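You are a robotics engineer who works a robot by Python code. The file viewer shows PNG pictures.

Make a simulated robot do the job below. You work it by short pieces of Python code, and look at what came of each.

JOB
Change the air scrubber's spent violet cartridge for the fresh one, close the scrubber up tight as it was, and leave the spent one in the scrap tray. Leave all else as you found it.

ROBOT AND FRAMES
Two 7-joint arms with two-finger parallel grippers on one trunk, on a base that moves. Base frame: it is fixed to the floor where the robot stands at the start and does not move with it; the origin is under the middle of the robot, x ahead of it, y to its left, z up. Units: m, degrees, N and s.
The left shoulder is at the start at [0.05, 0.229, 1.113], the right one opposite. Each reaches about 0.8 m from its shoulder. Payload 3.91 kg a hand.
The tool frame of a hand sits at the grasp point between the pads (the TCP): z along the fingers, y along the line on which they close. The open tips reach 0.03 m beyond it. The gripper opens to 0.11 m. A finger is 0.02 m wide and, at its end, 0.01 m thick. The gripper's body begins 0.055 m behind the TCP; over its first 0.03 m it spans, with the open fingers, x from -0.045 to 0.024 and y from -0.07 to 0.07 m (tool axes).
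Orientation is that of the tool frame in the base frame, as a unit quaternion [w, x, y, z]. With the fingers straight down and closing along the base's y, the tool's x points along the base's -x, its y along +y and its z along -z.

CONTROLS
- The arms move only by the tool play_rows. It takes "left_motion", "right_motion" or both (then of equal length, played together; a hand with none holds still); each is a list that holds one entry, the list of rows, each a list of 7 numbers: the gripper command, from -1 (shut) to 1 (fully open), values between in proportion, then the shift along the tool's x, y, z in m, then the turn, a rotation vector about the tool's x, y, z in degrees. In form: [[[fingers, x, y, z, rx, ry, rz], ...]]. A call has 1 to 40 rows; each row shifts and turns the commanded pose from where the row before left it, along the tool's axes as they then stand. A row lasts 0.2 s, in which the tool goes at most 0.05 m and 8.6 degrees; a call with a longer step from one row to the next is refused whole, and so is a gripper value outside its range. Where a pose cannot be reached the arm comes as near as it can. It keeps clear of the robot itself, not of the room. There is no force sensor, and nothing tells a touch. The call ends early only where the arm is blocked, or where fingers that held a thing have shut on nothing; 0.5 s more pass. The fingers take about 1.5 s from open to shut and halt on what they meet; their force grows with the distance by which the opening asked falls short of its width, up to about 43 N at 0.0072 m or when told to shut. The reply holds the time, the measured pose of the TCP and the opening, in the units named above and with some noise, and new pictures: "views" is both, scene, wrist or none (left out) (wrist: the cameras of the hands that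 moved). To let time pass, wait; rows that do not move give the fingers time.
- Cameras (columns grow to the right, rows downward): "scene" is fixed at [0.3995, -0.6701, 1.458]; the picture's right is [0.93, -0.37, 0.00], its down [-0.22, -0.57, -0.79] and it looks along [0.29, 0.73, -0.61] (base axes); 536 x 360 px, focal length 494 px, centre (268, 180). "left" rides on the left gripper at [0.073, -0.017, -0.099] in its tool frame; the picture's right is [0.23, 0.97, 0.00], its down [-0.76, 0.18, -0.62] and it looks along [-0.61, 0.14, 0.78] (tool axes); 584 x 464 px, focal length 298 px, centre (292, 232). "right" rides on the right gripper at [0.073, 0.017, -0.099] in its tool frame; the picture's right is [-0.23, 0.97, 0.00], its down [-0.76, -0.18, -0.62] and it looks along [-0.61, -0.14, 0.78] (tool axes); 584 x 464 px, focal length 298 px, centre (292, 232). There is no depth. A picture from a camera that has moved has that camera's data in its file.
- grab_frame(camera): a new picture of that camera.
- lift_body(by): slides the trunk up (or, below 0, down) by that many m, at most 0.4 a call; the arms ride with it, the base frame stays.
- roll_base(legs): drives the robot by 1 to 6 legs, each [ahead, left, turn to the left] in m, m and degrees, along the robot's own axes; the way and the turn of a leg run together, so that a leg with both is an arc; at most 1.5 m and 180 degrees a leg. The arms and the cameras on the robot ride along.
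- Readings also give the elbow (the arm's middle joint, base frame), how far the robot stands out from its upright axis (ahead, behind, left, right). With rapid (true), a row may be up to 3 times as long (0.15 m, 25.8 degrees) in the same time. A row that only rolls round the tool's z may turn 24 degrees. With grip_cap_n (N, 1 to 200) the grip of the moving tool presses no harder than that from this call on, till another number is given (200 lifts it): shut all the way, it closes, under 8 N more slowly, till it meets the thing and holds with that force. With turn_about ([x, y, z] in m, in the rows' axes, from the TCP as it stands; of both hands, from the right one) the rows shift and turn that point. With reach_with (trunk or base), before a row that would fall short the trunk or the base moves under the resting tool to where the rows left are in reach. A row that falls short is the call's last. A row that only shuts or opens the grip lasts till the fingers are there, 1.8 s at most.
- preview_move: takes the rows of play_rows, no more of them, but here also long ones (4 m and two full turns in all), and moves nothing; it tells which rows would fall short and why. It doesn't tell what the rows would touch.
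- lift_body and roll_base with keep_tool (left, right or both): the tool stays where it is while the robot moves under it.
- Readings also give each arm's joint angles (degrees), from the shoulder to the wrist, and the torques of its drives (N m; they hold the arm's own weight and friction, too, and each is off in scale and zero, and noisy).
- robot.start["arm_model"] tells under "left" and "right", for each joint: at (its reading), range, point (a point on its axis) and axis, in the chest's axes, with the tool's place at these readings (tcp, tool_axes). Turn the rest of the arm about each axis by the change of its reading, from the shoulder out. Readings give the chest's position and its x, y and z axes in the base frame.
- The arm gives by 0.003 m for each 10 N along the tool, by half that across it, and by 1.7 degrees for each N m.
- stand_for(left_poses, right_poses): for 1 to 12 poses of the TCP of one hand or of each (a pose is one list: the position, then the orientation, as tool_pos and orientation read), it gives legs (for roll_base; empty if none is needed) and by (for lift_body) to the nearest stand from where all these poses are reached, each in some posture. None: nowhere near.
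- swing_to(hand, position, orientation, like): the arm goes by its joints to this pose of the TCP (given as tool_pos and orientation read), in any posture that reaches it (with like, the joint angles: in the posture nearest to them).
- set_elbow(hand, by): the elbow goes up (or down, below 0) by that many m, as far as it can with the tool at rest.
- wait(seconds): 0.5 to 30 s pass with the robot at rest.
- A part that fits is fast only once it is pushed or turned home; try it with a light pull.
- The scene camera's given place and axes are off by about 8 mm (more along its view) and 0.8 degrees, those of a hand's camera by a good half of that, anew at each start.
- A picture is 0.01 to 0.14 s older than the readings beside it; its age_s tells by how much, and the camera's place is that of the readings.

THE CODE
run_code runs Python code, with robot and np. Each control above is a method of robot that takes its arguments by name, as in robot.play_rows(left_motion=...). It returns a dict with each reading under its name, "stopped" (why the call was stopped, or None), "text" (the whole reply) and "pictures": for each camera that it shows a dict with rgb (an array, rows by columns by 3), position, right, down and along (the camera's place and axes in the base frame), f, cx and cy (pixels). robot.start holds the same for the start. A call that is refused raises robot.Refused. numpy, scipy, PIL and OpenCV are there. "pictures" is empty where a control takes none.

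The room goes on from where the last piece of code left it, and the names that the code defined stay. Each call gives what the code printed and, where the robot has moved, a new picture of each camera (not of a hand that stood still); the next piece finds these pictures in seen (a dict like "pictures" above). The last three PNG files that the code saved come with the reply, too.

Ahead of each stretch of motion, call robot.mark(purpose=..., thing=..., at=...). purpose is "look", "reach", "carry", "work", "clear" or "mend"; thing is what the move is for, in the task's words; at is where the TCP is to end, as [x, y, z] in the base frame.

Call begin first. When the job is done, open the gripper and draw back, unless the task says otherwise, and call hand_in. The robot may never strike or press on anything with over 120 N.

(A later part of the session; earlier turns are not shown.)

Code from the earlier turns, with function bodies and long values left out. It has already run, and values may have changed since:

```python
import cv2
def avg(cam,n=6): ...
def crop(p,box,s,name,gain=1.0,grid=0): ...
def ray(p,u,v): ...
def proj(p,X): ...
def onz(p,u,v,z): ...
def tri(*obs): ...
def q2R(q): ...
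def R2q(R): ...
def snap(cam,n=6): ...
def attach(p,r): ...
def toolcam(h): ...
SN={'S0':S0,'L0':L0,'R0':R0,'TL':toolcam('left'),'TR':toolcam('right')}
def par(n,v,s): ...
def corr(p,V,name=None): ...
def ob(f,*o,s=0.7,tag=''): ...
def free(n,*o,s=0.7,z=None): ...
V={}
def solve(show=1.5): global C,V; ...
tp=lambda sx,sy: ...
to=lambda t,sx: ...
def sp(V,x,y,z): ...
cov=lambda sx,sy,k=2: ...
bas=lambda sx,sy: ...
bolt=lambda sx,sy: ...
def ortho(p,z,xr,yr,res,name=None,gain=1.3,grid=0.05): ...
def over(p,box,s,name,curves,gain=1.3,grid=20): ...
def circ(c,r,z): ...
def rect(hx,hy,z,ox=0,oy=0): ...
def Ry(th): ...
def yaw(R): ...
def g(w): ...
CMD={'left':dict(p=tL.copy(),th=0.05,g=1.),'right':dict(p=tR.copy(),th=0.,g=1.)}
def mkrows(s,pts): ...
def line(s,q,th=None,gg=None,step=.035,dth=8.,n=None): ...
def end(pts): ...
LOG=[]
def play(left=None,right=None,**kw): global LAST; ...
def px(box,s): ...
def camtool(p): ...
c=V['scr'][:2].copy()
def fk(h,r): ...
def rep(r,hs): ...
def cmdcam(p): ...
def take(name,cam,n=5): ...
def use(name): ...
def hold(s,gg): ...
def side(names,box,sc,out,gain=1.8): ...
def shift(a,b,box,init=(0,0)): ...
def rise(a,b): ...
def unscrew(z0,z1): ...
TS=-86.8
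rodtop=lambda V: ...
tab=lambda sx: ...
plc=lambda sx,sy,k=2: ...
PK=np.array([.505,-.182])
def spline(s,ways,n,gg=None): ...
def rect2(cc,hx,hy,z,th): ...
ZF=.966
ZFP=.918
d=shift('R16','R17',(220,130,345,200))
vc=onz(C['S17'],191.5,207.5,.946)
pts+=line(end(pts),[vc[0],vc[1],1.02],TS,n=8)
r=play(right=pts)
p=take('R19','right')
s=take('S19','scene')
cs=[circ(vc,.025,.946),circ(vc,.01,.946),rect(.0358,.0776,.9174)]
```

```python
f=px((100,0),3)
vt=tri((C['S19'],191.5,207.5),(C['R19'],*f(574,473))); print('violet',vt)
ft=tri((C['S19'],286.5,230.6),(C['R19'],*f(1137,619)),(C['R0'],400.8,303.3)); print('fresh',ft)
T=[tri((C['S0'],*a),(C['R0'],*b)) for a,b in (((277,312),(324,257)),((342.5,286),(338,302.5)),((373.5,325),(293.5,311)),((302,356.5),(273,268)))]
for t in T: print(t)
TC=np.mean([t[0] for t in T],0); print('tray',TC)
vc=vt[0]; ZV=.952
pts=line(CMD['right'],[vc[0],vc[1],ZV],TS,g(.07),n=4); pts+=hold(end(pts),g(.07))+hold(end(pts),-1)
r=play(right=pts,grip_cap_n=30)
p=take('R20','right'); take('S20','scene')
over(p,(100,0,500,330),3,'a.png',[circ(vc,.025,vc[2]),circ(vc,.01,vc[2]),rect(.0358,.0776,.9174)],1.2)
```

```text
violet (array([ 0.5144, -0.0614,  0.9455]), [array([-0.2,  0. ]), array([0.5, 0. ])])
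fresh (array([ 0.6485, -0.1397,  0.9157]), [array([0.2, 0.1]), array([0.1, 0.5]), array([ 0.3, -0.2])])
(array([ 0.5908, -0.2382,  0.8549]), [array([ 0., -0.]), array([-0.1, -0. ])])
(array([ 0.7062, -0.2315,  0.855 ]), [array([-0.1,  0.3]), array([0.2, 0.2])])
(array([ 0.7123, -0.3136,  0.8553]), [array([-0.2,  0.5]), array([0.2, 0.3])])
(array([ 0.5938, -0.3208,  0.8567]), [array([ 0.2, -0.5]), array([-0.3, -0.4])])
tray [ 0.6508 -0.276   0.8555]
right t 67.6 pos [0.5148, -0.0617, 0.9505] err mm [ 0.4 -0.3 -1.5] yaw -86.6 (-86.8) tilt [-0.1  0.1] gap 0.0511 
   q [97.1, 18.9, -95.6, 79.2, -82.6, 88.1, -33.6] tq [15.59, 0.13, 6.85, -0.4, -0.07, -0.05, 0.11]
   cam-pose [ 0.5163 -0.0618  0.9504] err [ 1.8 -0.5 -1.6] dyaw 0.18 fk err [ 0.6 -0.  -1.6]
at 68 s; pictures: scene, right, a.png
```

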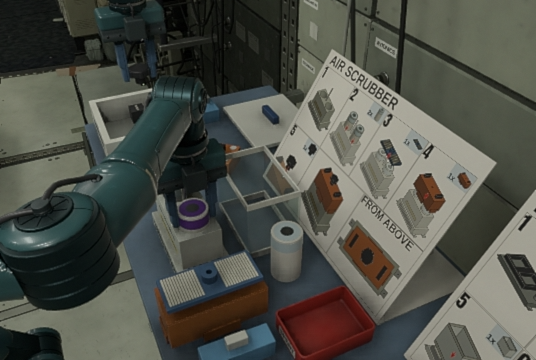

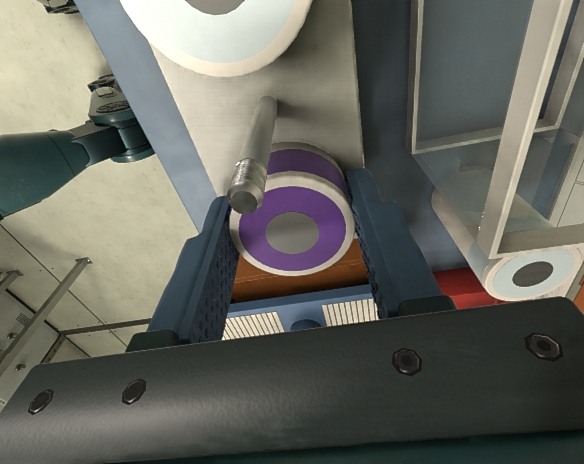

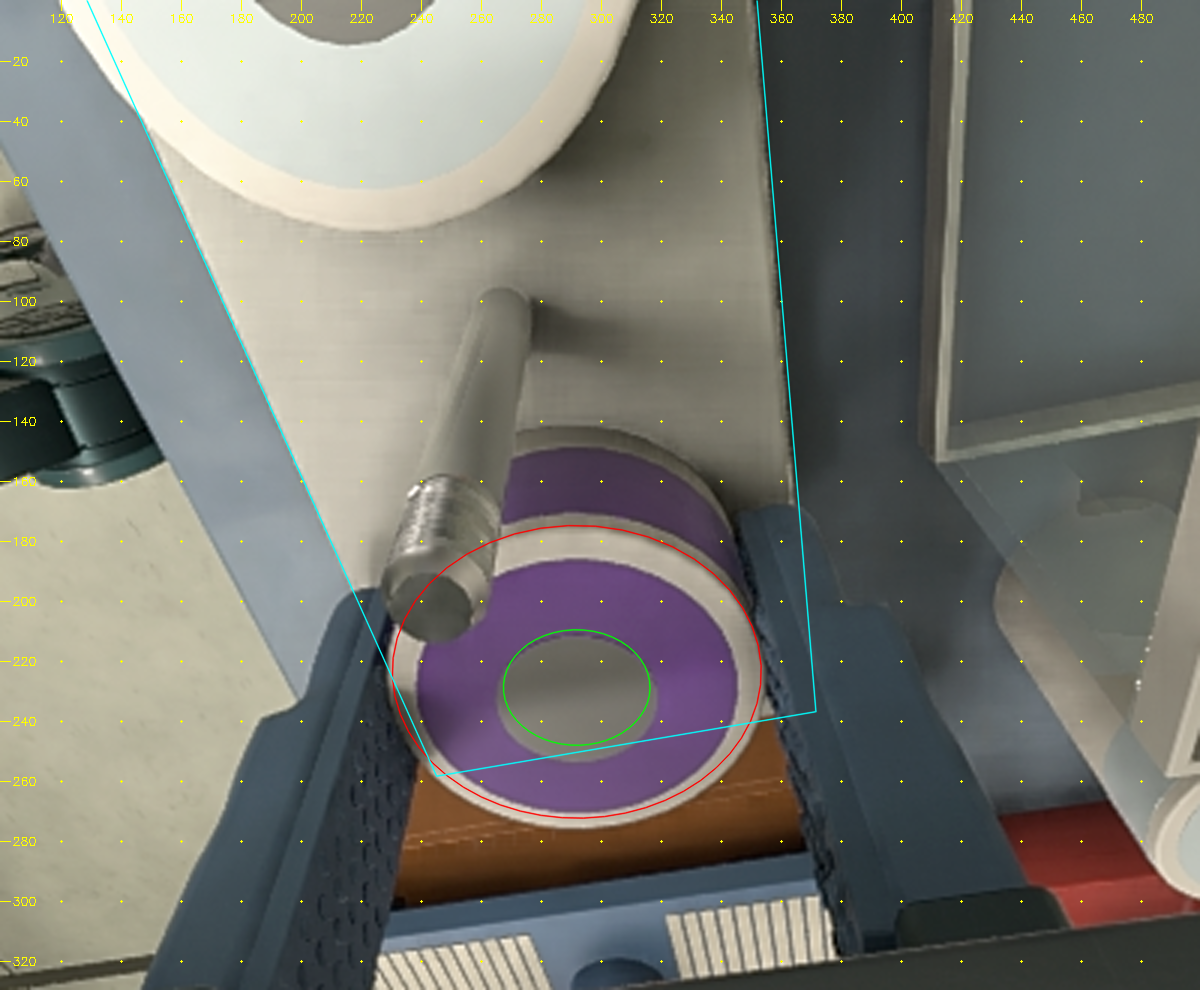

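```python
VG=dict(CMD['right']); TD=np.array([.640,-.277])
robot.mark(purpose='carry',thing="the spent violet cartridge, to the scrap tray",at=[.64,-.277,.925])
pts=line(CMD['right'],[vc[0]+.0004,vc[1],ZV+.02],n=2);pts+=line(end(pts),[vc[0]+.0004,vc[1],ZV+.092],n=4)
r=play(right=pts)
p=take('R21','right'); s=take('S21','scene'); print('in hand',shift('R20','R21',(270,195,345,272)))
crop(s,(130,110,250,270),7,'b.png',1.6,10)
fc=ft[0]
pp=line(CMD['right'],[.625,-.255,1.04]);pp+=line(end(pp),[TD[0],TD[1],1.01],n=1);pp+=line(end(pp),[TD[0],TD[1],.924],n=3);print(len(pp))
pp+=line(end(pp),[TD[0],TD[1],.975],n=1);pp+=line(end(pp),[fc[0],fc[1],.975],n=3);pp+=line(end(pp),[fc[0],fc[1],.921],n=2);print(len(pp))
pp+=line(end(pp),[fc[0]-.02,fc[1]-.005,1.04],n=4);pp+=line(end(pp),[.55,-.135,1.045],n=2);pp+=line(end(pp),[vc[0],vc[1],1.04],n=2)
print(robot.preview_move(right_motion=[mkrows(CMD['right'],pp)])['text'])
```

```text
right t 69.3 pos [0.5147, -0.0627, 1.0438] err mm [-0.1 -1.3 -0.2] yaw -86.6 (-86.8) tilt [-0.2 -0. ] gap 0.0511 
   q [106.1, 17.5, -92.1, 74.7, -75.7, 96.6, -35.6] tq [15.64, -0.48, 6.94, -1.33, -0.11, -0.05, 0.12]
   cam-pose [ 0.5162 -0.0619  1.0439] err [ 1.4 -0.5 -0.1] dyaw 0.21 fk err [-0.2  0.6  1.9]
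in hand [-0.0806  0.0178  0.9398]
11
17
every row is in reach
at 69 s; pictures: scene, right, b.png
```

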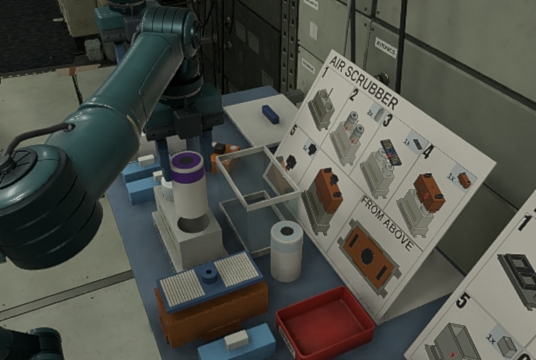

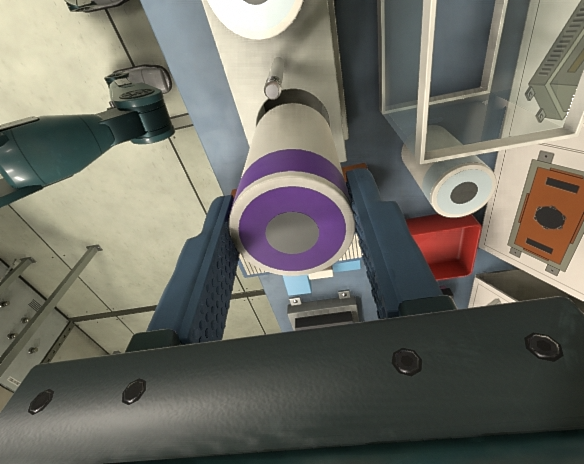

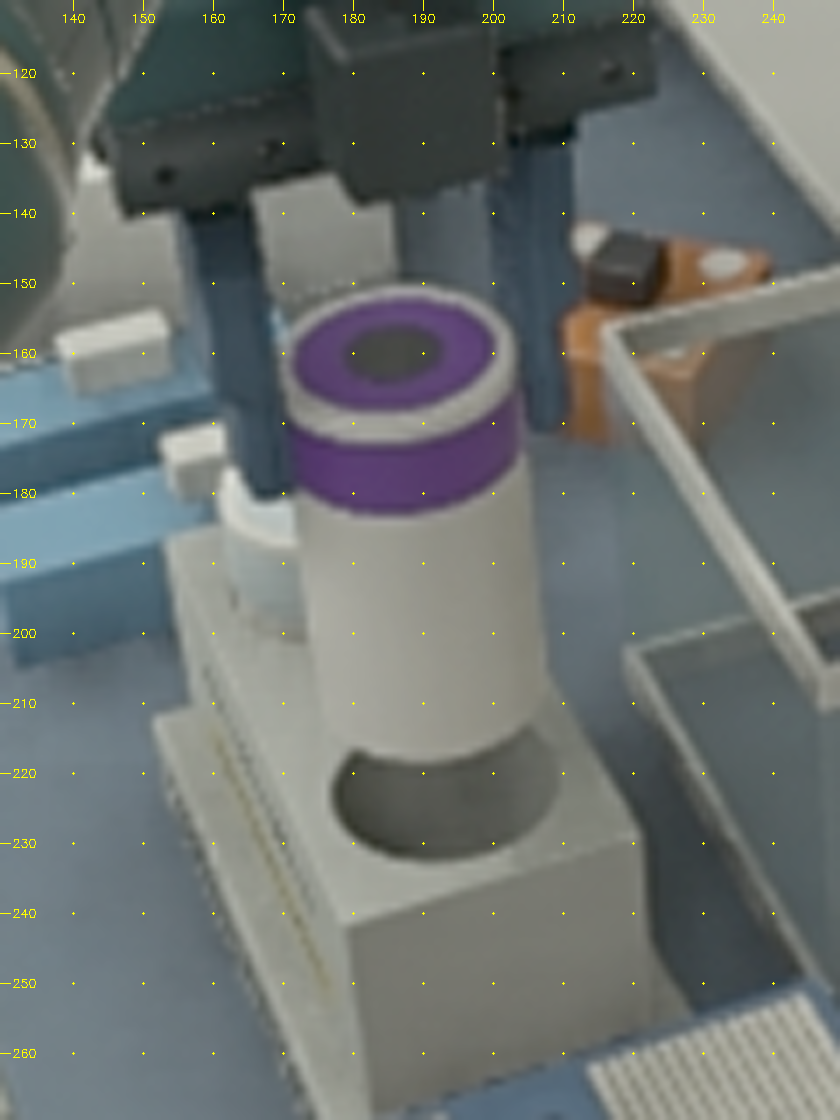

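```python
pts=line(CMD['right'],[.625,-.255,1.042]);pts+=line(end(pts),[TD[0],TD[1],1.015],n=1);pts+=line(end(pts),[TD[0],TD[1],.938],n=3);pts+=line(end(pts),[TD[0],TD[1],.9235],n=3)
r=play(right=pts)
p=take('R22','right'); s=take('S22','scene'); print('in hand',shift('R20','R22',(270,195,345,272))); print(r['chest position'])
crop(s,(240,200,400,360),6,'b.png',1.6,10)
```

```text
right t 72.4 pos [0.6399, -0.2787, 0.9257] err mm [-0.1 -1.7  2.2] yaw -86.6 (-86.8) tilt [-0.1 -0.1] gap 0.0511 
   q [91.9, 22.2, -95.8, 35.5, -84.8, 88.6, -80.2] tq [15.58, -0.21, 3.99, -0.06, -0.01, -0.14, 0.11]
   cam-pose [ 0.6408 -0.2781  0.9238] err [ 0.8 -1.1  0.3] dyaw 0.19 fk err [ 0.1 -1.1  1.9]
in hand [-0.0863 -0.0147  0.9016]
[-0.0006, 0.0009, 1.1135]
at 72 s; pictures: scene, right, b.png
```

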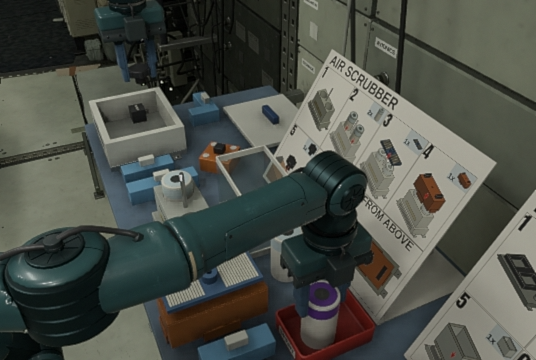

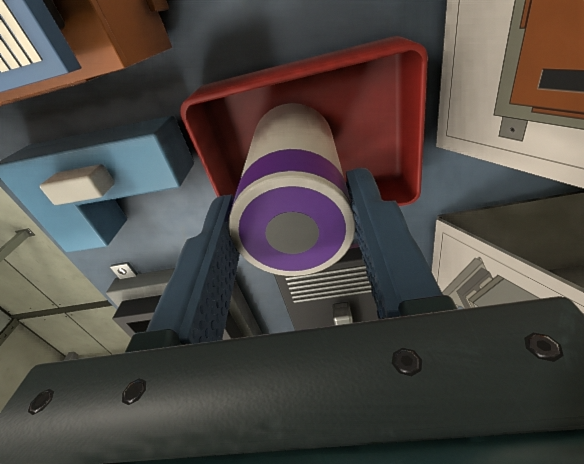

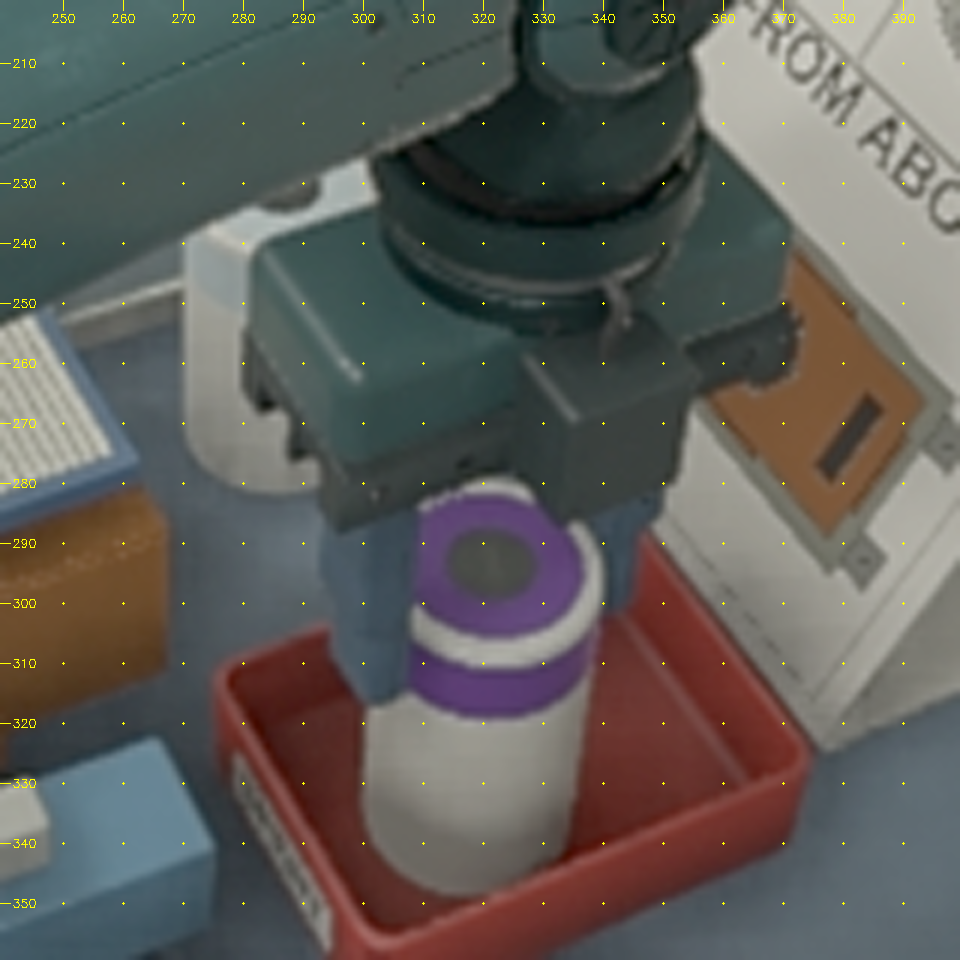

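```python
robot.mark(purpose='reach',thing="the fresh cartridge",at=[float(fc[0]),float(fc[1]),.921])
pts=hold(CMD['right'],g(.072)); pts+=line(end(pts),[TD[0],TD[1],.968],n=2); pts+=line(end(pts),[fc[0],fc[1],.965],n=4)
r=play(right=pts)
p=take('R23','right'); s=take('S23','scene')
over(p,(100,0,500,330),3,'a.png',[circ(fc,.025,fc[2]),circ(fc,.0108,fc[2])],1.2)
```

```text
right t 74.7 pos [0.6476, -0.1405, 0.9642] err mm [-0.9 -0.8 -0.8] yaw -86.6 (-86.8) tilt [-0.2 -0. ] gap 0.0719 
   q [94.7, 2.5, -94.4, 22.5, -84.3, 92.9, -73.5] tq [18.46, -0.02, 3.04, -0.16, -0.1, -0.06, 0.15]
   cam-pose [ 0.6475 -0.1389  0.9622] err [-1.   0.8 -2.8] dyaw 0.19 fk err [-1.4  1.1 -1.4]
at 75 s; pictures: scene, right, a.png
```

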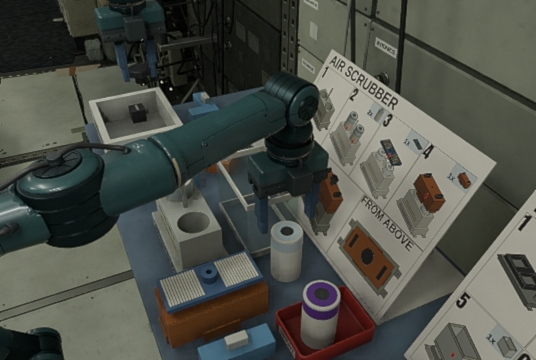

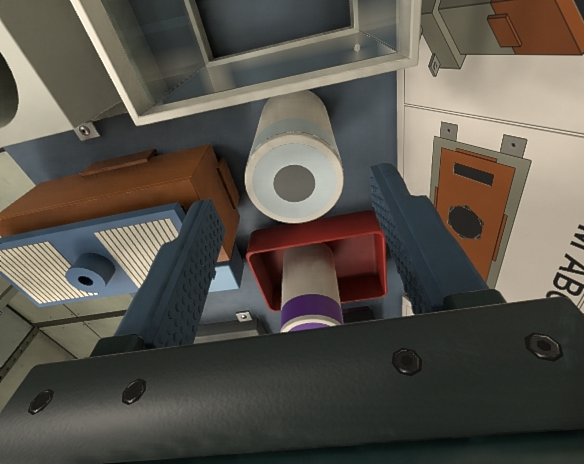

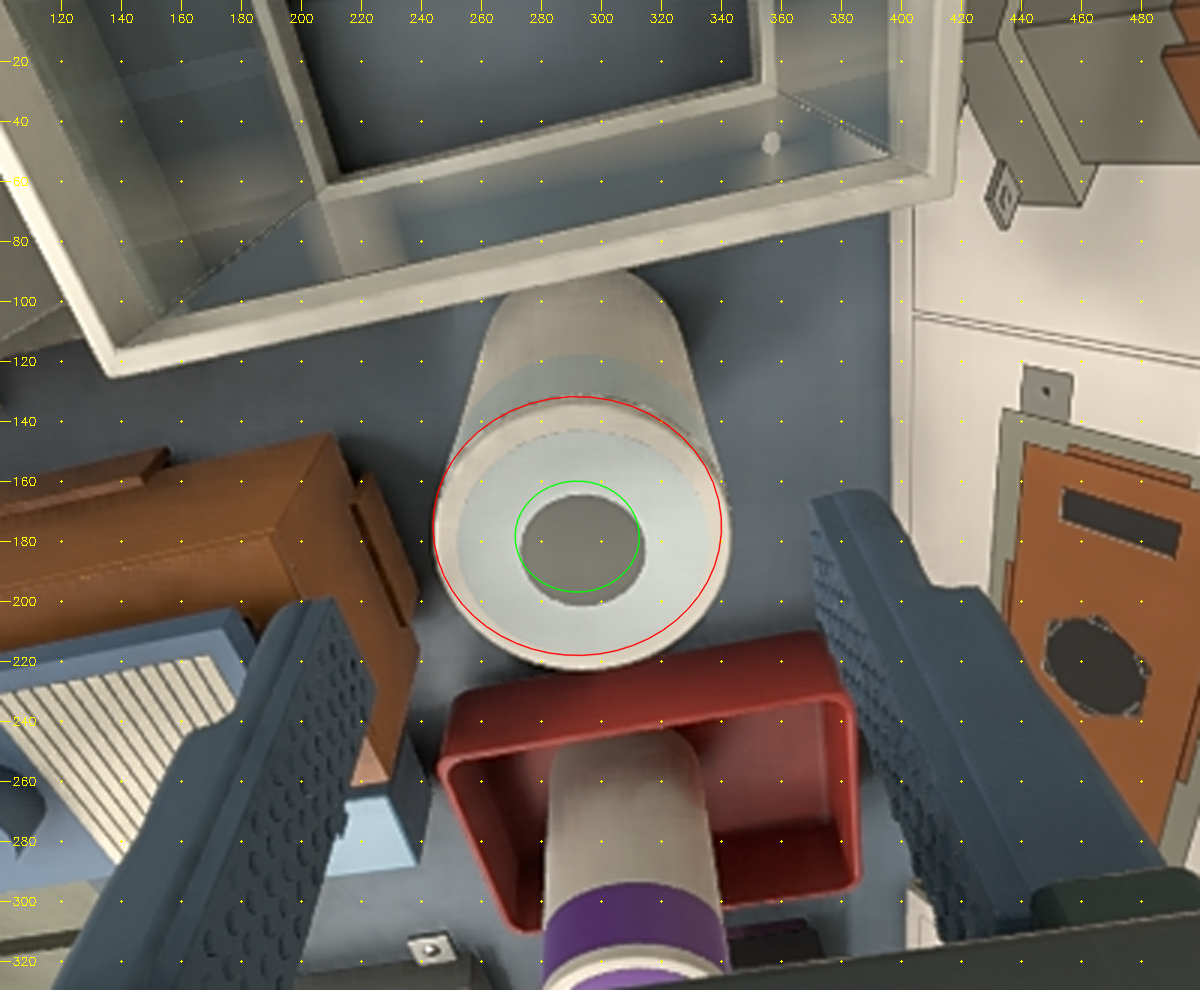

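```python
f=px((100,0),3)
f2=onz(C['R23'],*f(583,550),.918); print(f2)
print('violet in hand',onz(C['R20'],*f(577,698),.952-.005)-VG['p'])
pts=line(CMD['right'],[f2[0],f2[1]+.0002,.923],TS,g(.07),n=3); pts+=hold(end(pts),g(.07))+hold(end(pts),-1)
r=play(right=pts)
p=take('R24','right'); s=take('S24','scene')
side(['R20','R24'],(210,90,370,290),4,'a.png',1.2)
```

```text
[ 0.6494 -0.1409  0.918 ]
violet in hand [ 0.0001 -0.0002 -0.005 ]
right t 76.9 pos [0.65, -0.1416, 0.9202] err mm [ 0.6 -0.9 -2.8] yaw -86.6 (-86.8) tilt [-0.2 -0. ] gap 0.0514 
   q [90.8, 2.4, -95.0, 21.9, -85.0, 89.0, -74.0] tq [18.2, -0.11, 3.05, -0.35, -0.03, -0.01, 0.12]
   cam-pose [ 0.6486 -0.1404  0.9195] err [-0.8  0.3 -3.5] dyaw 0.14 fk err [-0.1  0.5 -1.1]
at 77 s; pictures: scene, right, a.png
```

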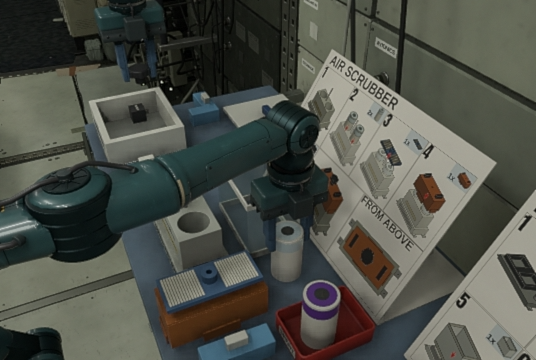

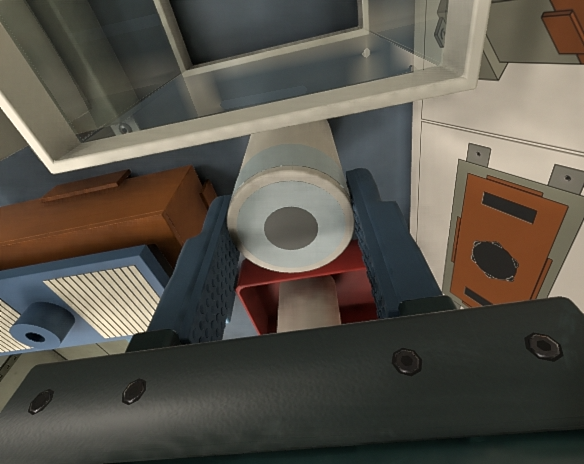

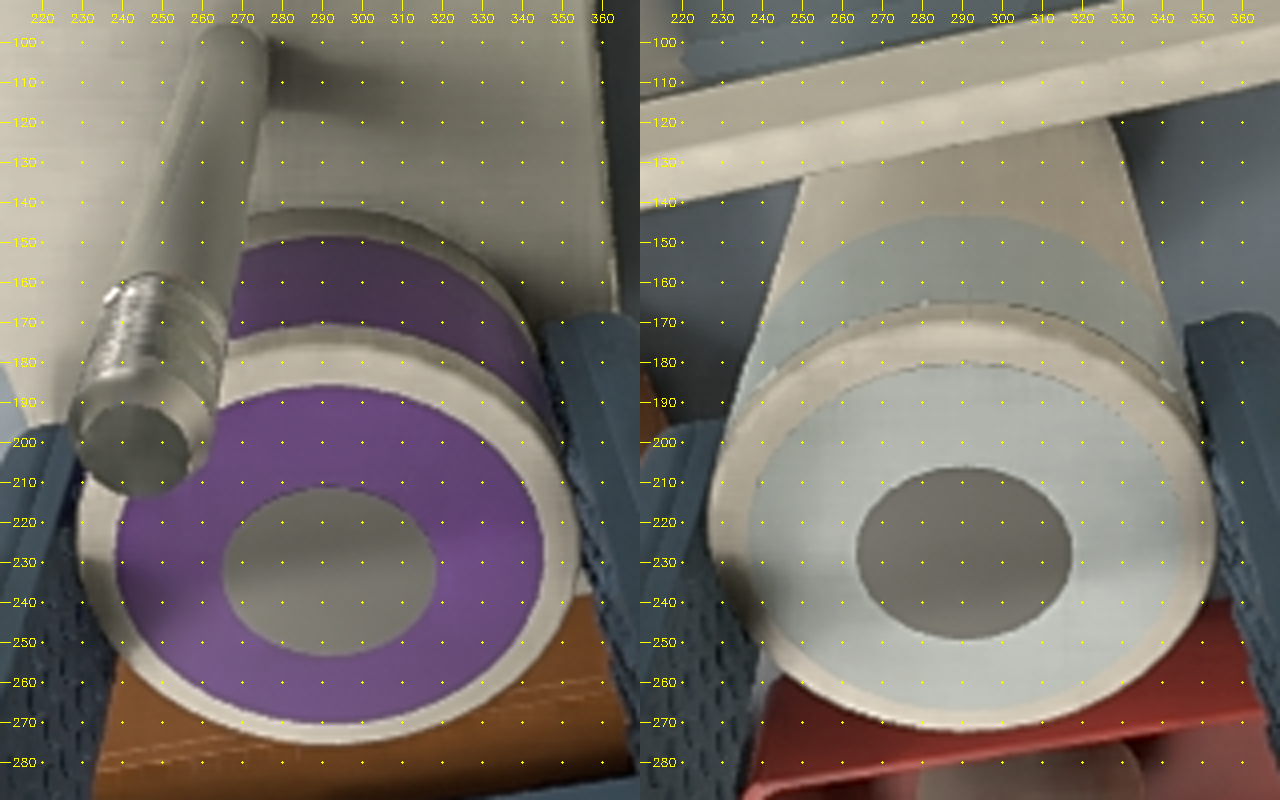

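```python
robot.mark(purpose='carry',thing="the fresh cartridge, into the empty well",at=[float(vc[0]),float(vc[1]-.002),.951])
pts=line(CMD['right'],[f2[0]-.001,f2[1],.945],n=1); pts+=line(end(pts),[.636,-.145,1.035],n=3); pts+=line(end(pts),[.60,-.143,1.047],n=1); pts+=line(end(pts),[.56,-.13,1.047],n=1); pts+=line(end(pts),[vc[0]+.0004,vc[1]-.002,1.04],n=3)
r=play(right=pts)
p=take('R25','right'); s=take('S25','scene')
side(['R21','R25'],(210,50,370,290),4,'a.png',1.2); side(['S21','S25'],(150,130,235,250),7,'b.png',1.6)
```

```text
right t 78.2 pos [0.6349, -0.1446, 1.0341] err mm [120.1 -81.2  -5.9] yaw -86.6 (-86.8) tilt [0.2 0. ] gap 0.0313 
   q [101.5, 6.8, -92.8, 30.2, -83.1, 98.9, -69.7] tq [18.01, -0.74, 3.89, -0.8, -0.05, 0.05, 0.06]
STOPPED stopped in row 5 (right hand): the held thing left the tool; the commanded pose is now the measured one t: 78.2
left_tool_pos: [0.4995, 0.2197, 1.0799]
left_orientation: [0.0, 0.688, 0.726, -0.001]
left_finger_gap: 0.0392
left_joint angles: [121.8, 39.0, -108.9, 85.0, -66.0, 94.3, 135.9]
left_joint torques: [15.06, -2.46, 4.85, -2.87, 0.05, 0.12, -0.09]
left_elbow: [0.2685, 0.4097, 1.2392]
right_tool_pos: [0.6349, -0.1446, 1.0341]
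right_orientation: [0.001, 0.686, 0.728, 0.001]
right_finger_gap: 0.0313
right_joint angles: [101.5, 6.8, -92.8, 30.2, -83.1, 98.9, -69.7]
right_joint torques: [18.01, -0.74, 3.89, -0.8, -0.05, 0.05, 0.06]
right_elbow: [0.3583, -0.247, 1.1718]
right joints allow a turn about the tool's z of: [240.0, -100.0]
trunk travel left (down, up): [-0.332, 0.171]
robot x, y, heading: [-0.0, -0.0009, 0.2]
stands out: [0.691, 0.295, 0.48, 0.306]
chest position: [-0.0001, 0.0007, 1.1134]
chest axes: [[1.0, 0.0, -0.0003], [0.0, 1.0, 0.0001], [0.0003, -0.0001, 1.0]]
stopped in row 5 (right hand): the held thing left the tool; the commanded pose is now the measured one
   cam-pose [ 0.6337 -0.1451  1.0334] err [118.9 -81.8  -6.6] dyaw 0.22 fk err [118.9 -81.2  -5.8]
at 79 s; pictures: scene, right, a.png, b.png
```

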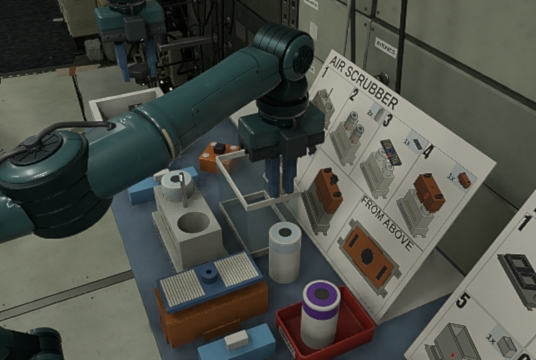

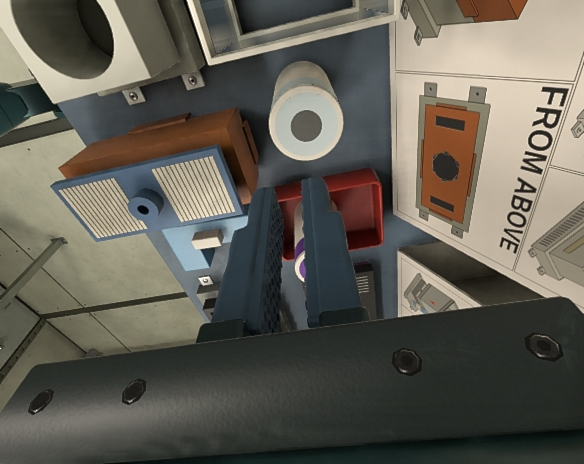

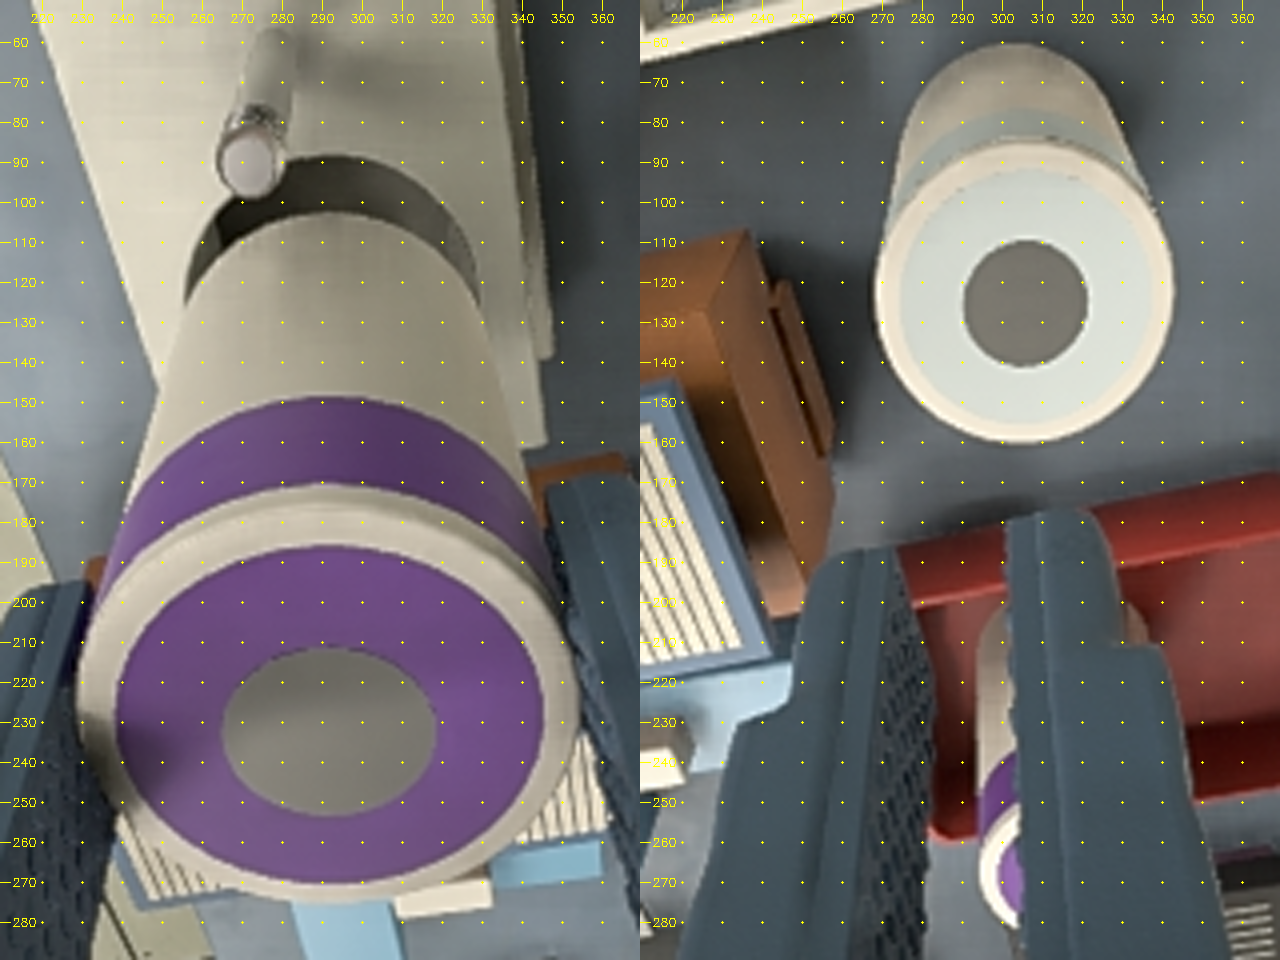

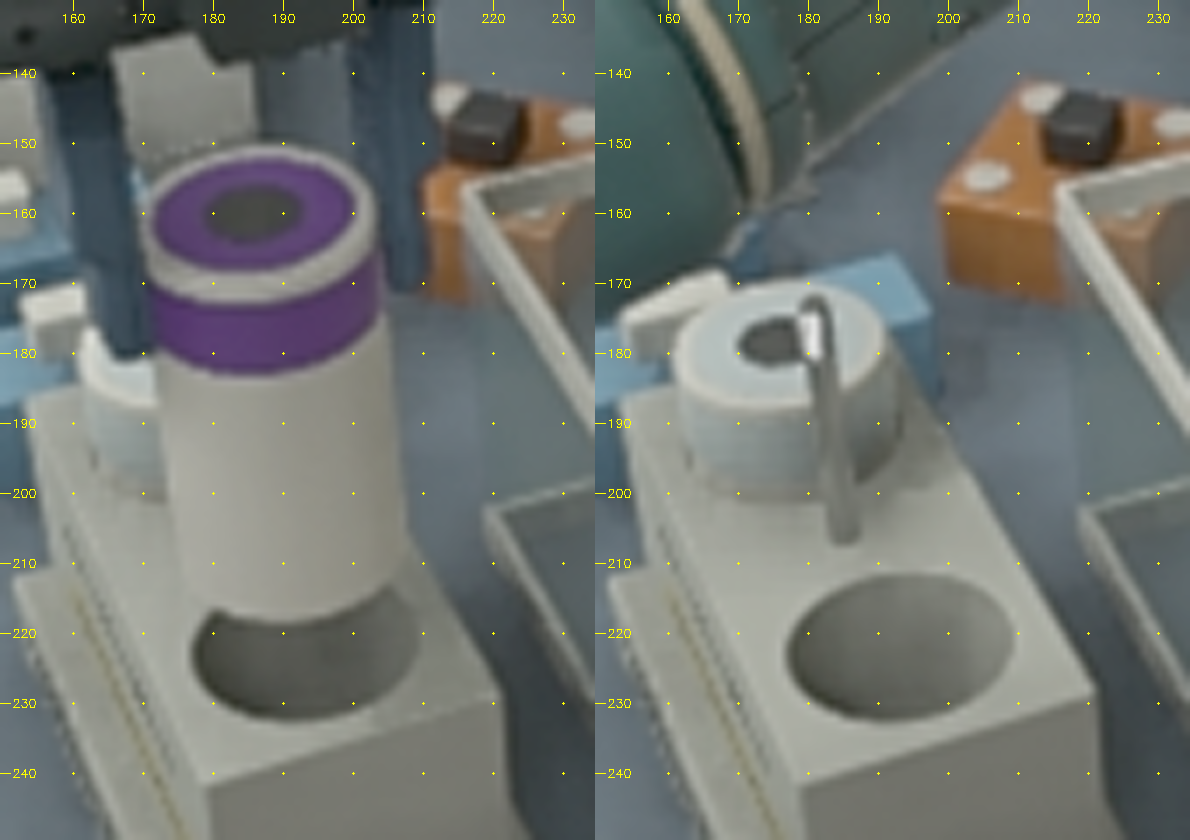

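```python
CMD['right']=dict(p=np.array([.6341,-.1448,1.0339]),th=-86.6,g=-1)
SN['R25']['cmd']['right']=dict(CMD['right']); cmdcam(SN['R25']); C['R25']=corr(SN['R25'],V)
d=shift('S0','S25',(272,220,302,245)); print('fresh moved px',d)
print('glass',shift('S19','S25',(236,196,262,214)),shift('S19','S25',(240,240,268,262)),'plate',shift('S19','S25',(198,262,220,286)))
ft=tri((C['S25'],286.5+d[0],230.6+d[1]),(C['R25'],305.8,125.2)); print(ft)
side(['S0','S24','S25'],(245,190,325,300),6,'a.png',1.6)
side(['S20'],(150,170,235,250),9,'b.png',1.8)
for l in LOG[-7:]: print(l[1]['t'],l[1]['right_finger_gap'],l[1]['right_joint torques'])
```

```text
fresh moved px [-1.8164  1.2001  1.1168]
glass [-0.3328 -0.1572  0.8782] [-0.0057 -0.0028  1.0191] plate [ 0.0226 -0.0011  0.9854]
(array([ 0.6442, -0.1416,  0.9164]), [array([0., 0.]), array([-0.1, -0. ])])
65.3 0.0762 [15.03, 0.26, 6.72, -0.77, -0.13, -0.06, 0.07]
67.6 0.0511 [15.59, 0.13, 6.85, -0.4, -0.07, -0.05, 0.11]
69.3 0.0511 [15.64, -0.48, 6.94, -1.33, -0.11, -0.05, 0.12]
72.4 0.0511 [15.58, -0.21, 3.99, -0.06, -0.01, -0.14, 0.11]
74.7 0.0719 [18.46, -0.02, 3.04, -0.16, -0.1, -0.06, 0.15]
76.9 0.0514 [18.2, -0.11, 3.05, -0.35, -0.03, -0.01, 0.12]
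78.2 0.0313 [18.01, -0.74, 3.89, -0.8, -0.05, 0.05, 0.06]
at 79 s; pictures: a.png, b.png
```

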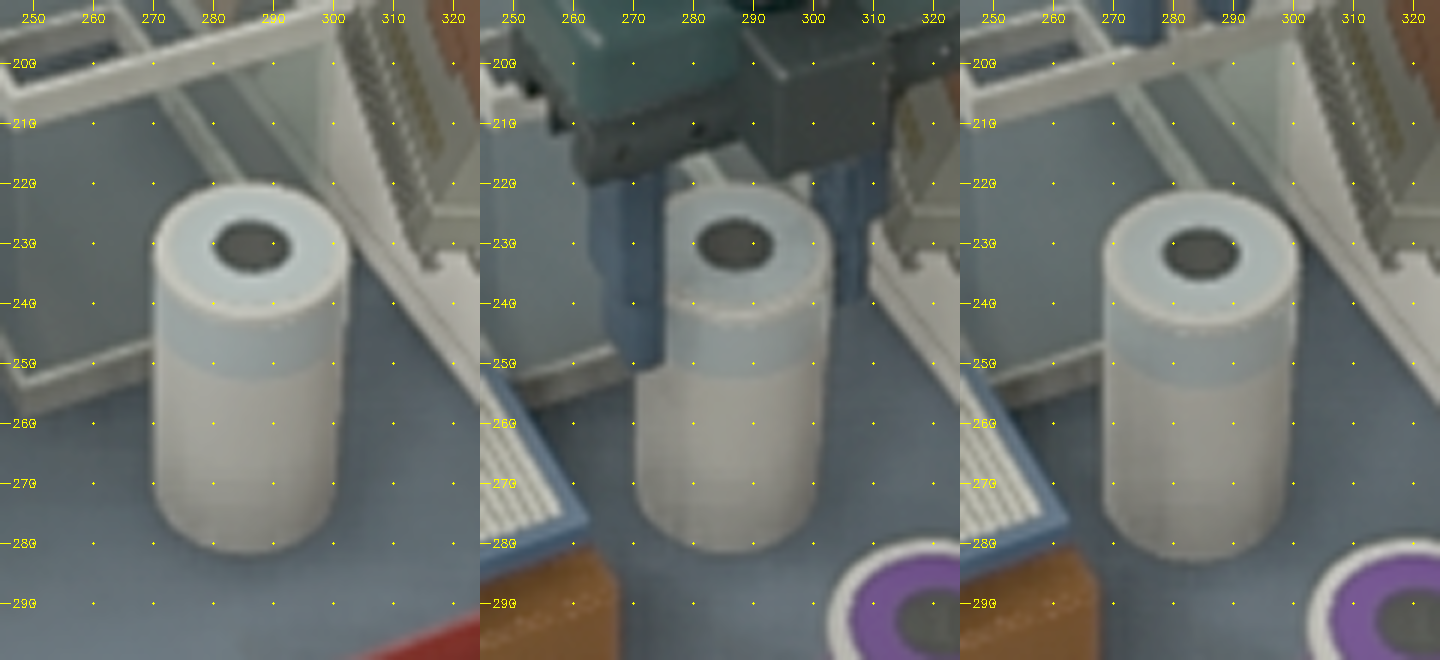

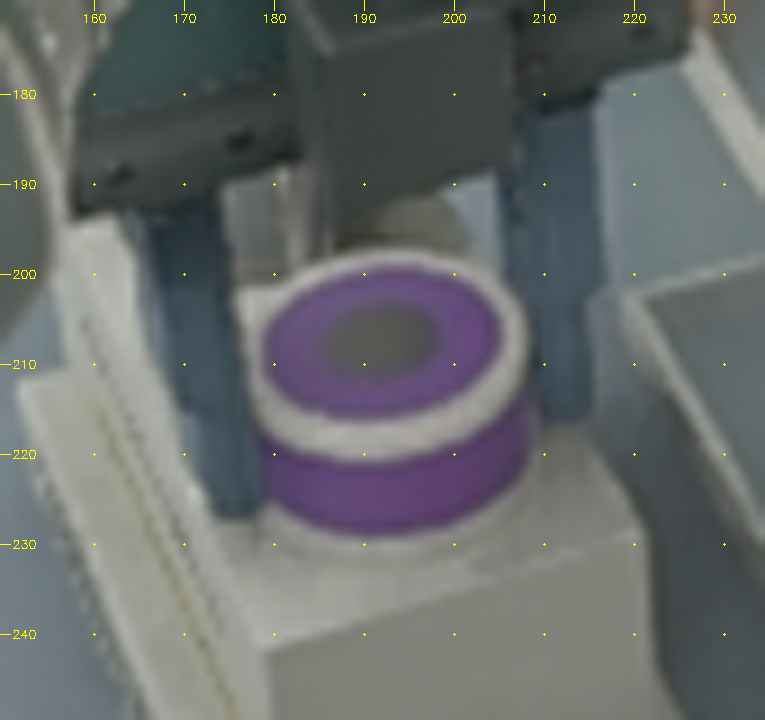

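```python
fc=ft[0]
robot.mark(purpose='mend',thing="the fresh cartridge, gripped anew after it slipped",at=[float(fc[0]),float(fc[1]),.92])
pts=line(CMD['right'],[fc[0],fc[1],.975],TS,g(.072),n=4); pts+=line(end(pts),[fc[0],fc[1],.96],n=1)
r=play(right=pts,grip_cap_n=200)
p=take('R26','right')
def blob(p,uv,rad=40,tol=25):
    a=cv2.GaussianBlur(p['rgb'].astype(np.float32),(0,0),.6); u,v=int(uv[0]),int(uv[1])
    m=(np.abs(a-a[v,u]).max(2)<tol).astype(np.uint8); n,lab=cv2.connectedComponents(m); m=(lab==lab[v,u])
    Y,X=np.nonzero(m); return X.mean(),Y.mean(),np.sqrt(len(X)/np.pi)
b=blob(p,proj(p,fc),tol=35); print(b,proj(p,fc),onz(p,b[0],b[1]+.4,fc[2]))
over(p,(100,0,500,330),3,'a.png',[circ(fc,.025,fc[2]),circ(fc,.0108,fc[2])],1.2)
```

```text
right t 80.4 pos [0.644, -0.1417, 0.9594] err mm [-0.2 -0.1 -0.6] yaw -86.7 (-86.8) tilt [0.1 0.1] gap 0.0717 
   q [94.5, 5.2, -94.0, 27.5, -84.8, 92.3, -71.0] tq [17.66, -0.35, 3.51, -0.42, -0.09, -0.07, 0.14]
   cam-pose [ 0.6464 -0.1416  0.959 ] err [ 2.1  0.  -1. ] dyaw 0.11 fk err [ 0.3 -0.   0.3]
(np.float64(291.5227817745803), np.float64(184.00239808153478), np.float64(19.95509127054853)) [291.8794 184.5911] [ 0.6441 -0.1415  0.9164]
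at 80 s; pictures: scene, right, a.png
```

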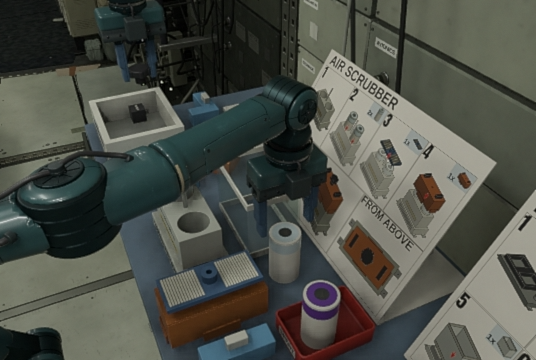

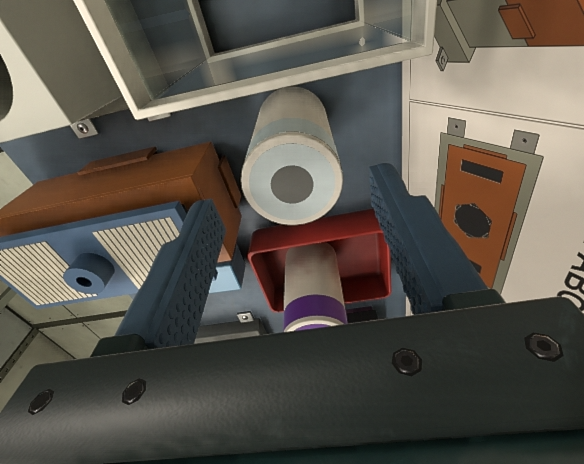

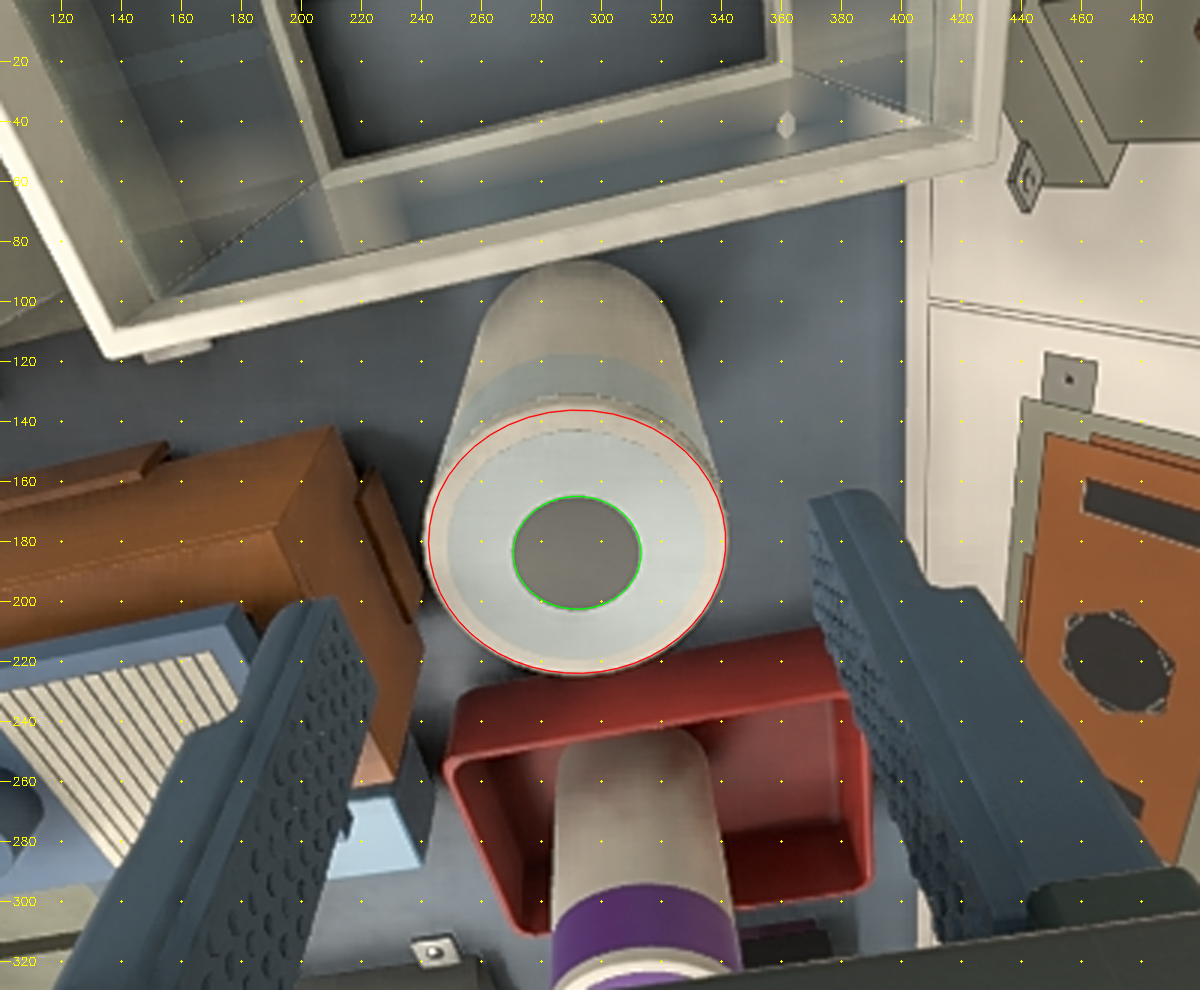

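```python
pts=line(CMD['right'],[fc[0],fc[1]+.0003,.9212],TS,g(.066),n=3); pts+=hold(end(pts),g(.066))+hold(end(pts),-1)+hold(end(pts),-1)
r=play(right=pts)
p=take('R27','right'); s=take('S27','scene')
for n in ('R20','R24','R27'): print(n,blob(SN[n],(291,230),tol=32))
side(['R24','R27'],(190,130,390,290),3.5,'a.png',1.2)
```

```text
right t 82.3 pos [0.6452, -0.1405, 0.9209] err mm [ 1.   0.8 -0.3] yaw -86.7 (-86.8) tilt [-0.   0.2] gap 0.0504 
   q [90.9, 5.2, -94.6, 27.8, -85.5, 88.7, -70.8] tq [17.93, -0.47, 3.5, -0.35, -0.07, 0.09, 0.11]
   cam-pose [ 0.6462 -0.1412  0.9191] err [ 2.   0.1 -2.1] dyaw 0.15 fk err [0.6 1.5 0.2]
R20 (np.float64(299.99270400718376), np.float64(142.51588281513077), np.float64(75.31032832236747))
R24 (np.float64(290.62611607142856), np.float64(227.68247767857142), np.float64(23.883285285767386))
R27 (np.float64(291.9232531500573), np.float64(233.3556701030928), np.float64(23.574754744787878))
at 82 s; pictures: scene, right, a.png
```

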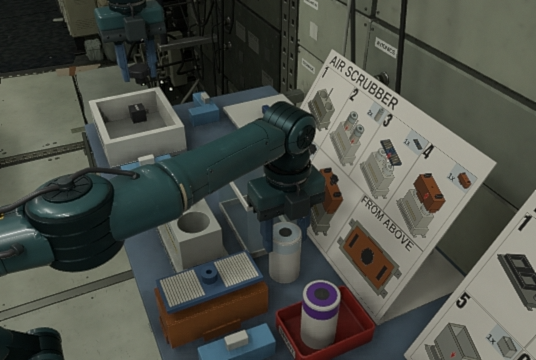

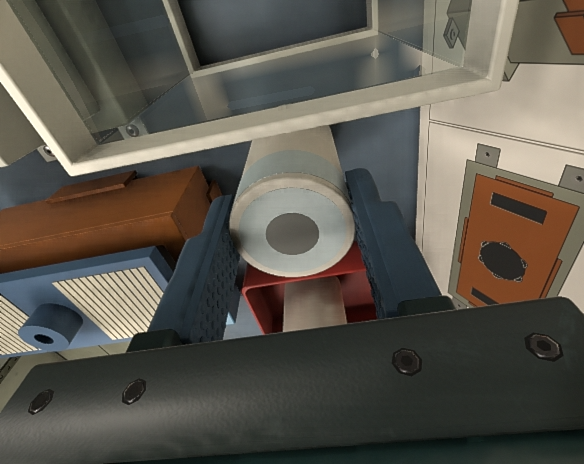

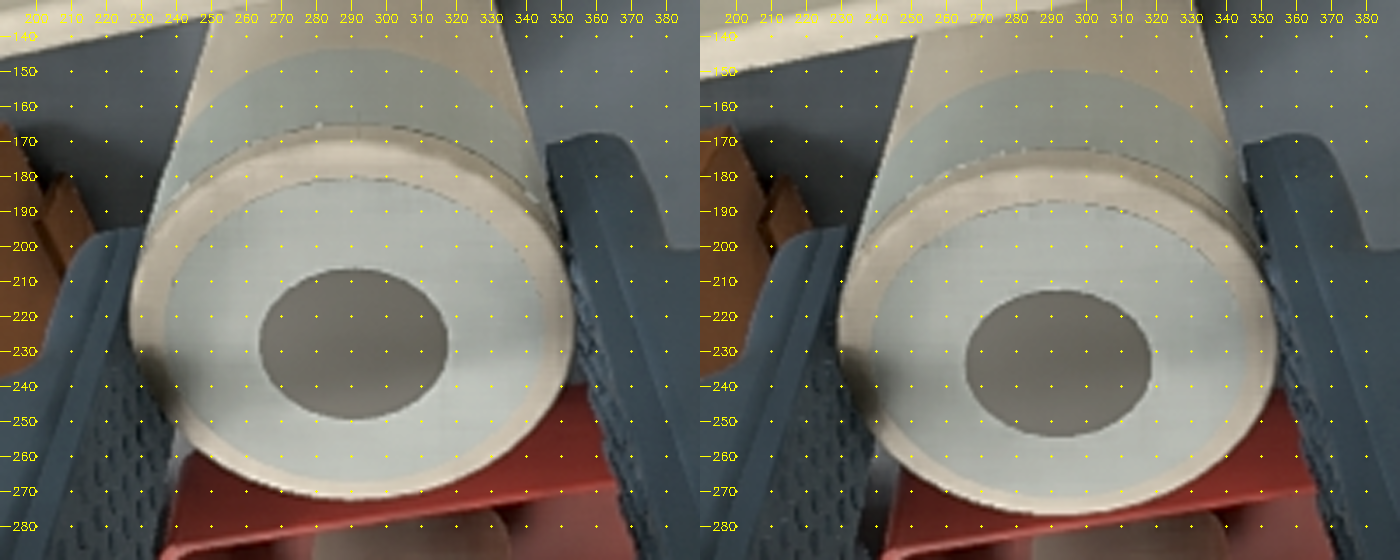

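```python
robot.mark(purpose='carry',thing="the fresh cartridge, into the empty well",at=[float(vc[0]),float(vc[1]),.951])
p0=CMD['right']['p']
r=play(right=[(p0+[0,0,z],TS,-1) for z in (.003,.01,.02)])
take('R28','right'); b=blob(SN['R28'],(291,230),tol=32); print(b)
if not r['stopped'] and abs(b[1]-233.36)<1:
    pts=line(CMD['right'],[.636,-.145,1.03],n=4); pts+=line(end(pts),[.615,-.144,1.045],n=1); pts+=line(end(pts),[.56,-.13,1.046],n=2); pts+=line(end(pts),[vc[0]+.0004,vc[1],1.04],n=4)
    r=play(right=pts)
    p=take('R29','right'); s=take('S29','scene'); print(blob(p,(291,230),tol=32))
    side(['R21','R29'],(210,50,370,290),4,'a.png',1.2); side(['S21','S29'],(150,130,235,250),7,'b.png',1.6)
```

```text
right t 83.4 pos [0.6445, -0.1414, 0.9403] err mm [ 0.3 -0.1 -0.9] yaw -86.6 (-86.8) tilt [-0.2 -0. ] gap 0.0504 
   q [92.8, 5.6, -94.2, 28.5, -85.2, 90.6, -70.5] tq [18.76, -0.74, 3.95, -0.59, -0.06, -0.01, 0.08]
   cam-pose [ 0.6452 -0.1411  0.9393] err [ 1.   0.3 -1.9] dyaw 0.18 fk err [-0.1  0.7  0.5]
(np.float64(291.94117647058823), np.float64(233.37806967447173), np.float64(23.608485989317856))
right t 85.9 pos [0.5136, -0.06, 1.0379] err mm [-1.2  1.4 -2.1] yaw -86.6 (-86.8) tilt [-0.1 -0.1] gap 0.0504 
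   q [103.3, 17.7, -88.8, 75.5, -79.0, 98.2, -34.5] tq [16.17, 0.22, 7.35, -1.34, 0.0, 0.03, 0.07]
   cam-pose [ 0.5141 -0.0602  1.038 ] err [-0.8  1.2 -2. ] dyaw 0.10 fk err [-1.   1.1 -0.5]
(np.float64(291.82408963585436), np.float64(233.27282913165266), np.float64(23.8365926012521))
at 86 s; pictures: scene, right, a.png, b.png
```

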